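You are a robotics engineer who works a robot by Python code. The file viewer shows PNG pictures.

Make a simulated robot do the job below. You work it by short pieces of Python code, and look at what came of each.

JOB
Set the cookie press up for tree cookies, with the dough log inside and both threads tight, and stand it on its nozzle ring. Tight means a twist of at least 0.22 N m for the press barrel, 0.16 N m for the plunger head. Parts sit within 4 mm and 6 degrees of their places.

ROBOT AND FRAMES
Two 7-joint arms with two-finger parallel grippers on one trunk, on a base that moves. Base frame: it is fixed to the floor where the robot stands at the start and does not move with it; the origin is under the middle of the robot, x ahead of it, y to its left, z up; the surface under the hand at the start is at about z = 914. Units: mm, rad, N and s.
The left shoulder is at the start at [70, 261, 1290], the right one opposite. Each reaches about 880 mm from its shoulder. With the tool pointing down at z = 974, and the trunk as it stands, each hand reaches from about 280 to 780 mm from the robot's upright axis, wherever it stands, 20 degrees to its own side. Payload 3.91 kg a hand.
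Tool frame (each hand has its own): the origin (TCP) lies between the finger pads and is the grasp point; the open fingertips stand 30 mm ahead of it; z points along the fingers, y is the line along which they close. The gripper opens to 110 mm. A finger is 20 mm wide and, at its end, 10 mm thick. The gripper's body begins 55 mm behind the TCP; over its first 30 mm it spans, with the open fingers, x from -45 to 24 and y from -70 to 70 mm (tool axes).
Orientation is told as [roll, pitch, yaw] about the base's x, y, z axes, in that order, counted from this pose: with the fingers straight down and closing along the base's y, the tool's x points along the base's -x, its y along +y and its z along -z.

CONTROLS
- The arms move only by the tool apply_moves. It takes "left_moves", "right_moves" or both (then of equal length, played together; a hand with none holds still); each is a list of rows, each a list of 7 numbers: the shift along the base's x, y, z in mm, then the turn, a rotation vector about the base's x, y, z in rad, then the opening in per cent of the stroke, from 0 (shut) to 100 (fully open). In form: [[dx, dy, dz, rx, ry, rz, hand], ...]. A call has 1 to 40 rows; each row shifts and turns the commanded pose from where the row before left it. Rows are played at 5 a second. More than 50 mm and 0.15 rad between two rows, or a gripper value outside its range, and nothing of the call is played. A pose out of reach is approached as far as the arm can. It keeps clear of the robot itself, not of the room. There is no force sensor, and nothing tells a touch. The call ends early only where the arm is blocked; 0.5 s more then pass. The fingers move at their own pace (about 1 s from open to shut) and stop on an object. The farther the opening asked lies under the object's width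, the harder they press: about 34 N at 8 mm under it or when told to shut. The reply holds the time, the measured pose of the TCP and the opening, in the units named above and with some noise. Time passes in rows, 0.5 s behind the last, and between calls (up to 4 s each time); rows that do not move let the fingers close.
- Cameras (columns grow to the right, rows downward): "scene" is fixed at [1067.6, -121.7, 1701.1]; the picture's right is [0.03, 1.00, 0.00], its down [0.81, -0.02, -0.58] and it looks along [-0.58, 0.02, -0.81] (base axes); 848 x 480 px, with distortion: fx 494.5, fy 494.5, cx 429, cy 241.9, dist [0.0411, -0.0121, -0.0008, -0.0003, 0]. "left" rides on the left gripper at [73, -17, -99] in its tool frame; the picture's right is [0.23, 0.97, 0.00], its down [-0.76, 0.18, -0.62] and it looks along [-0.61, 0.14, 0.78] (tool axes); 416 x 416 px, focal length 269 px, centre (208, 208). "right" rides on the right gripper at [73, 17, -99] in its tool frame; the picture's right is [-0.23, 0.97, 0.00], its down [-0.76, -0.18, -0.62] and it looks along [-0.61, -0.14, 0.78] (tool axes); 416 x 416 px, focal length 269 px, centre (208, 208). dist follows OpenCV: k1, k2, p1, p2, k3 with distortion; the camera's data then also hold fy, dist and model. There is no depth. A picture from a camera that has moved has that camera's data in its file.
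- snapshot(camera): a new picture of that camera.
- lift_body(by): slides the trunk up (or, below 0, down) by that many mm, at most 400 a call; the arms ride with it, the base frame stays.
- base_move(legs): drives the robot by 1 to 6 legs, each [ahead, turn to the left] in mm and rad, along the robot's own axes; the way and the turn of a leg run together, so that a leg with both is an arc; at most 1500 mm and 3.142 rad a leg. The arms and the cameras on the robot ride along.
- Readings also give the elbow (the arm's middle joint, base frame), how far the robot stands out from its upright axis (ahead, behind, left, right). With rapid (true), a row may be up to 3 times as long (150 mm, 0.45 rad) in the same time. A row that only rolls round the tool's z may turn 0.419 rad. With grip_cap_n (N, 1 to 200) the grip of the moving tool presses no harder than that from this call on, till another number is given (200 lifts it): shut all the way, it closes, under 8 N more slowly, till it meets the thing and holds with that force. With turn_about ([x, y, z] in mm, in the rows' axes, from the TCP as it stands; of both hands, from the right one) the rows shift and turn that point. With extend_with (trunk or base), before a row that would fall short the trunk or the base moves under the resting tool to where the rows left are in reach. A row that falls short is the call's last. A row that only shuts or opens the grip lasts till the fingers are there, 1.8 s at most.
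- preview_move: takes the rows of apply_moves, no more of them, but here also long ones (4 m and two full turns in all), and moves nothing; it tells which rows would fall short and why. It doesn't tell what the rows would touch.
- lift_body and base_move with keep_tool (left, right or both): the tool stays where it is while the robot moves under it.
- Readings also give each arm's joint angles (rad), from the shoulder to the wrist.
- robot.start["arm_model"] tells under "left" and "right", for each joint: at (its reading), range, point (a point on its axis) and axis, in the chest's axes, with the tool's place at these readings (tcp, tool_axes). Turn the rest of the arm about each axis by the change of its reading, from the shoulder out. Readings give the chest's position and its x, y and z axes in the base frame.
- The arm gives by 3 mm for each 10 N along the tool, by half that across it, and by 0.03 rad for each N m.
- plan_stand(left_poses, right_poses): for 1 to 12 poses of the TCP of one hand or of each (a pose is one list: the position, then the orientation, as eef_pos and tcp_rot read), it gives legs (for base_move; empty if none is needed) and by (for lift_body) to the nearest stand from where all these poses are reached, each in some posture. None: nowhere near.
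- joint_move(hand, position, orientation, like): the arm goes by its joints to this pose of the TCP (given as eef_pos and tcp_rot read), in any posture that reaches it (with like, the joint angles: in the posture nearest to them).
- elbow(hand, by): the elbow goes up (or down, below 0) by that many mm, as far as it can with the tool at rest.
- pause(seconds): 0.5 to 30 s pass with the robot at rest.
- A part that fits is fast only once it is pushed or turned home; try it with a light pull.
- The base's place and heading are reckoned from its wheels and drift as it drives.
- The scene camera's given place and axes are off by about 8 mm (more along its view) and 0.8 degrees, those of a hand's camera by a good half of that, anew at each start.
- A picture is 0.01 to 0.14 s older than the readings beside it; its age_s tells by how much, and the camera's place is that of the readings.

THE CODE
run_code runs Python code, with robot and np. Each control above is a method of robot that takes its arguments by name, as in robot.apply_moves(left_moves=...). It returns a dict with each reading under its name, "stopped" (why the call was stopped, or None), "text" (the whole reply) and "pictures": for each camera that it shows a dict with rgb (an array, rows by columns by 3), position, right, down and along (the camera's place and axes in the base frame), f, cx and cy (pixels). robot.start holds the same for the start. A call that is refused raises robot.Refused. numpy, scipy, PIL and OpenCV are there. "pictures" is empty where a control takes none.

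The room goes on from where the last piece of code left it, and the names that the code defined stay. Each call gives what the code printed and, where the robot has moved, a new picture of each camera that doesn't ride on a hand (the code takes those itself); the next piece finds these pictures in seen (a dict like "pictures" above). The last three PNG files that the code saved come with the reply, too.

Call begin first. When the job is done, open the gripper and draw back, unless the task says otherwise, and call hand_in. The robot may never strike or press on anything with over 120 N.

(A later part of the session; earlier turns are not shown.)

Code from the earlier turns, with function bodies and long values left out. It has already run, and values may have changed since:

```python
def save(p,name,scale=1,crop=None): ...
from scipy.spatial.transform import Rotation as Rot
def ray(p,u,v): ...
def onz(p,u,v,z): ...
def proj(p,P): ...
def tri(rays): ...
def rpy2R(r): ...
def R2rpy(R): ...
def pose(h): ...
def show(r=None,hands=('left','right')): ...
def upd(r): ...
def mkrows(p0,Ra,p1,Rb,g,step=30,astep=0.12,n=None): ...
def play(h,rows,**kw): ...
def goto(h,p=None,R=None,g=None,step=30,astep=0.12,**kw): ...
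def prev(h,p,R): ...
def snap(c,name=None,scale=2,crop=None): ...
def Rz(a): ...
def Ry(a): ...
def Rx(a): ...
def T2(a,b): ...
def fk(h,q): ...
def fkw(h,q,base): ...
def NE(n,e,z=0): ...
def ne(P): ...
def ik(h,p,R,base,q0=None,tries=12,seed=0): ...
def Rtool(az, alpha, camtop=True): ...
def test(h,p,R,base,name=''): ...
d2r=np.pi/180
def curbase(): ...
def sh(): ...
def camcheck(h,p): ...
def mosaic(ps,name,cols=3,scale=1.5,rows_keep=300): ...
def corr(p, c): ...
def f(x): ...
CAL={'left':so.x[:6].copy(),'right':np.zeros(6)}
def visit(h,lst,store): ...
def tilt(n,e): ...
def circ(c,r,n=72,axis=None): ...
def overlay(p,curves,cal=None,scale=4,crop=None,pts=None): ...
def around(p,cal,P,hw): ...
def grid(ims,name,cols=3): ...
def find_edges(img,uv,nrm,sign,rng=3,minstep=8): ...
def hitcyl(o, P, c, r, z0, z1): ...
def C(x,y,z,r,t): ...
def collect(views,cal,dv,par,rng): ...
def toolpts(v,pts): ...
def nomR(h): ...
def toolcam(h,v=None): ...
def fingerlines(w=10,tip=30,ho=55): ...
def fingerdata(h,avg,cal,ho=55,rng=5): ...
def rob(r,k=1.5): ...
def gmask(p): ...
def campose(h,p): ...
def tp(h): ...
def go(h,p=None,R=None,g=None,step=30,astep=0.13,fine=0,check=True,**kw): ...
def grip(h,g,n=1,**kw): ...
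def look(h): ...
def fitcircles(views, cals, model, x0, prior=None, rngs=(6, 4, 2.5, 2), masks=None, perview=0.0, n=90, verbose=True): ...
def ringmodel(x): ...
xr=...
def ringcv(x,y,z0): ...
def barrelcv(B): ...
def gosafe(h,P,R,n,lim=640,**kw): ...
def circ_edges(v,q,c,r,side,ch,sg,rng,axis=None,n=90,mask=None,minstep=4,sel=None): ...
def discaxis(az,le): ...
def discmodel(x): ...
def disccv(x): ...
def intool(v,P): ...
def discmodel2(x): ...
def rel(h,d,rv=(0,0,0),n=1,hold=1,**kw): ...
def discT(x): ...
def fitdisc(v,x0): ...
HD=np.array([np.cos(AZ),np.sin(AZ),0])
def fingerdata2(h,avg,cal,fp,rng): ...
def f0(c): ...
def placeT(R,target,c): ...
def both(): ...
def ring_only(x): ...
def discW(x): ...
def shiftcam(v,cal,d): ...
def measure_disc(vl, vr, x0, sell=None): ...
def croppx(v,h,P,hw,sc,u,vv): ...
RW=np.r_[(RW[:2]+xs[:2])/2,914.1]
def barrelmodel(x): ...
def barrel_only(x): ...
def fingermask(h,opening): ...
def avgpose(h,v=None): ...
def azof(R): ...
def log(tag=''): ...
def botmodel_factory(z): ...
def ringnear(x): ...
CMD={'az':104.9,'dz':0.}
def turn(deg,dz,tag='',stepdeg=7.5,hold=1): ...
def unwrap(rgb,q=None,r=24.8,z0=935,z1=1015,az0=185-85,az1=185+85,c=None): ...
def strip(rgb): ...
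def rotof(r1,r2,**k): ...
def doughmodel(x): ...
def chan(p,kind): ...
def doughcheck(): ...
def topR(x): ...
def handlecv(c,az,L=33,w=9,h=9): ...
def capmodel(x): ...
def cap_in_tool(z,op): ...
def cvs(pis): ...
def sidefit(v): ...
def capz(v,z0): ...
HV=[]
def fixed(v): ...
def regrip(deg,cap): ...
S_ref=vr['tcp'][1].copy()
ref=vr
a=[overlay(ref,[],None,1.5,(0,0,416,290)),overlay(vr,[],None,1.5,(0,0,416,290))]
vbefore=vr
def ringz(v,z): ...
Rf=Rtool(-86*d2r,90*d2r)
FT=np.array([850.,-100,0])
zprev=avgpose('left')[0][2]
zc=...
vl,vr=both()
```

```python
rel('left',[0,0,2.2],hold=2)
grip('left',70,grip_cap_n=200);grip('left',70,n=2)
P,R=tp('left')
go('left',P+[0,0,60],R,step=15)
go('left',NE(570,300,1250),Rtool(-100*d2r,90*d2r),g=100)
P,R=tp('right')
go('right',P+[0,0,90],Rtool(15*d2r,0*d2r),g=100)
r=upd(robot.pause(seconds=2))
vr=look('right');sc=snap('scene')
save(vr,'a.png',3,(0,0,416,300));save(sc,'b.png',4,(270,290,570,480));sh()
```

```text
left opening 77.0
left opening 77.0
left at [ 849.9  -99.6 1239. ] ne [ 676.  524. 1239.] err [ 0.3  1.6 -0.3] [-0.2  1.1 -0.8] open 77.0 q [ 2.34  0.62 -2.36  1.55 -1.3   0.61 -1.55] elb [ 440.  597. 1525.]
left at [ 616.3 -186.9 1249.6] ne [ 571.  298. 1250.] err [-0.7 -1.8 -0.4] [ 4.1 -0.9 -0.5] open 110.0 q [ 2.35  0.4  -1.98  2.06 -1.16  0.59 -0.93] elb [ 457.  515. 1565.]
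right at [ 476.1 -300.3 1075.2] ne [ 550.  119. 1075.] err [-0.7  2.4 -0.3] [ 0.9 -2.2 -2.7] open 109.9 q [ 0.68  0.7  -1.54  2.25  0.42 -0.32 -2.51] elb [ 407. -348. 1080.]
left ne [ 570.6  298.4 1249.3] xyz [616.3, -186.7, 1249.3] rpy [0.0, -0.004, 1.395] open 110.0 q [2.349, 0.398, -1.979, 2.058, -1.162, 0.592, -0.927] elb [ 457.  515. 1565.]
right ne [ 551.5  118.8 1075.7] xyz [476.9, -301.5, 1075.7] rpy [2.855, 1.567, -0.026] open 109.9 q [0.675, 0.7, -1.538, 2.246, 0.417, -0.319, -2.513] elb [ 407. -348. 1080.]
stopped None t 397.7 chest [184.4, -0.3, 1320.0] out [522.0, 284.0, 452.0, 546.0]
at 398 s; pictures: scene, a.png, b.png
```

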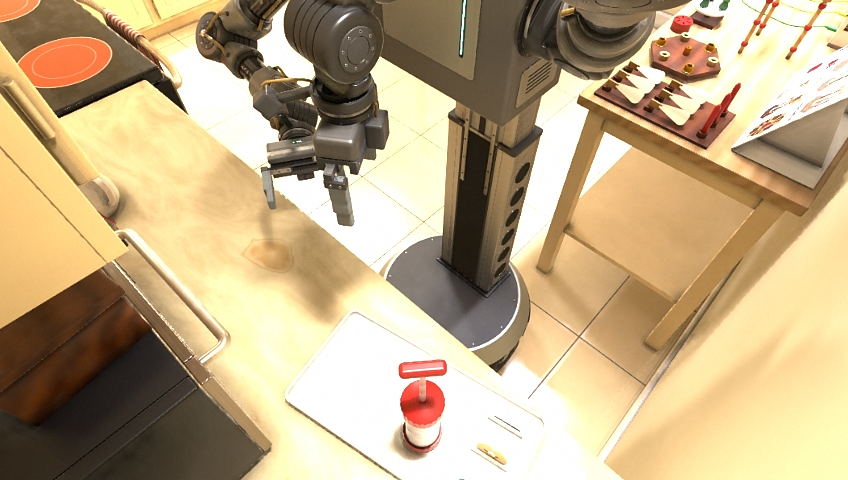

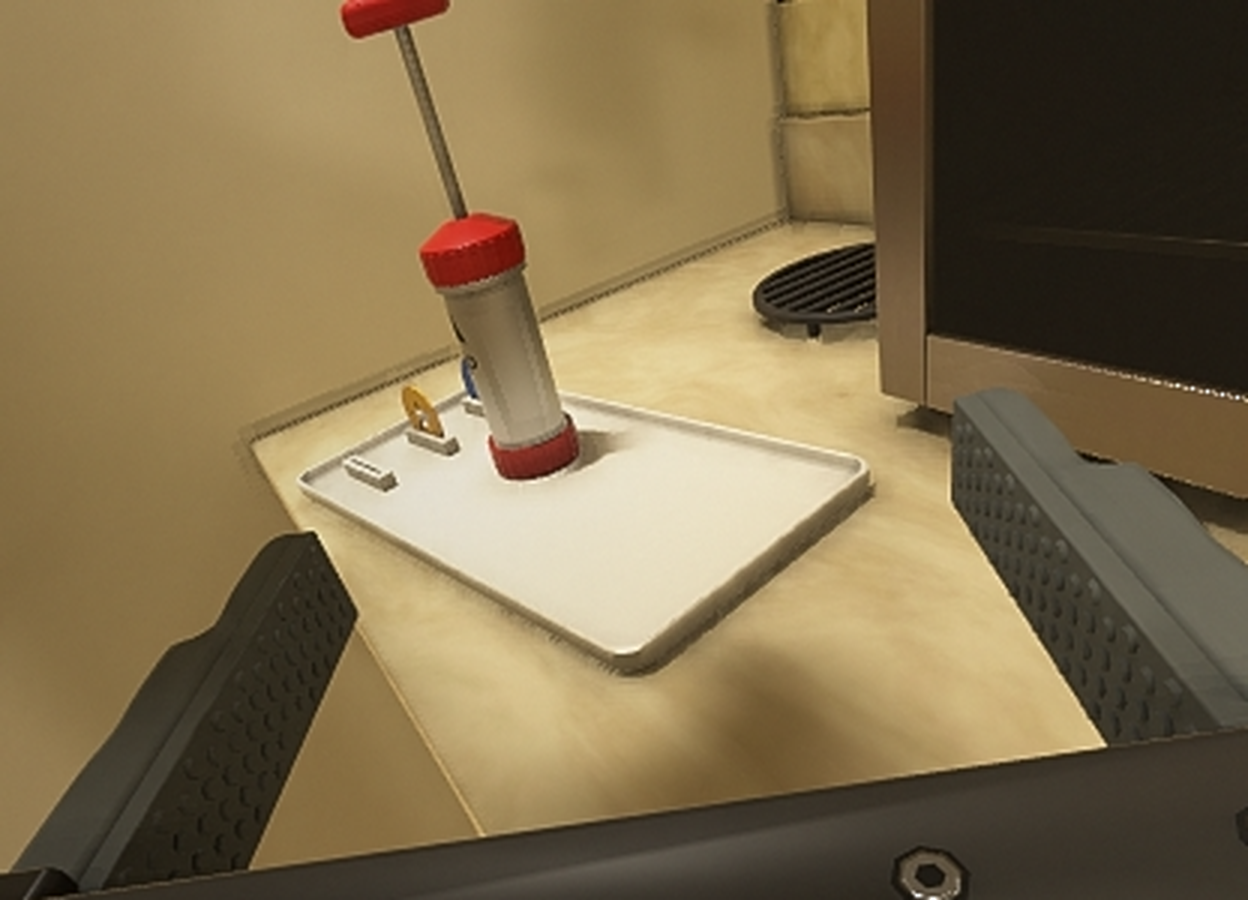

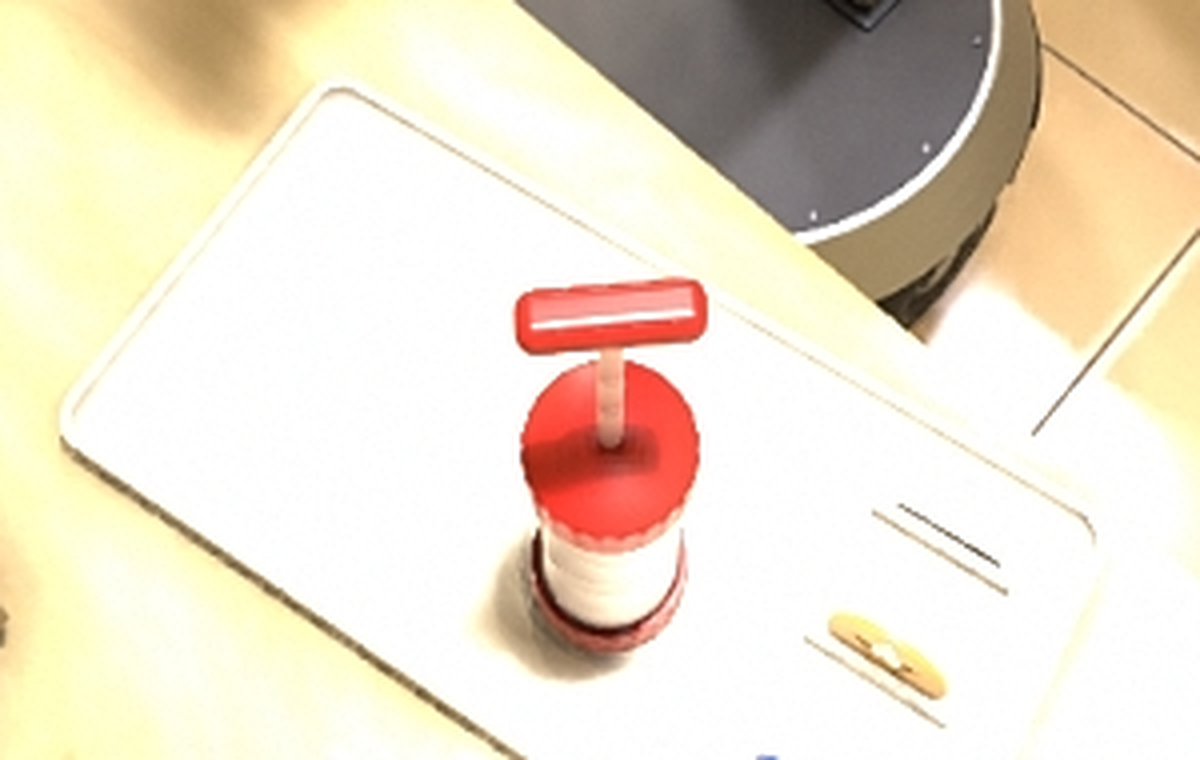

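Request:
hand_in()

```text
Handed in.
```

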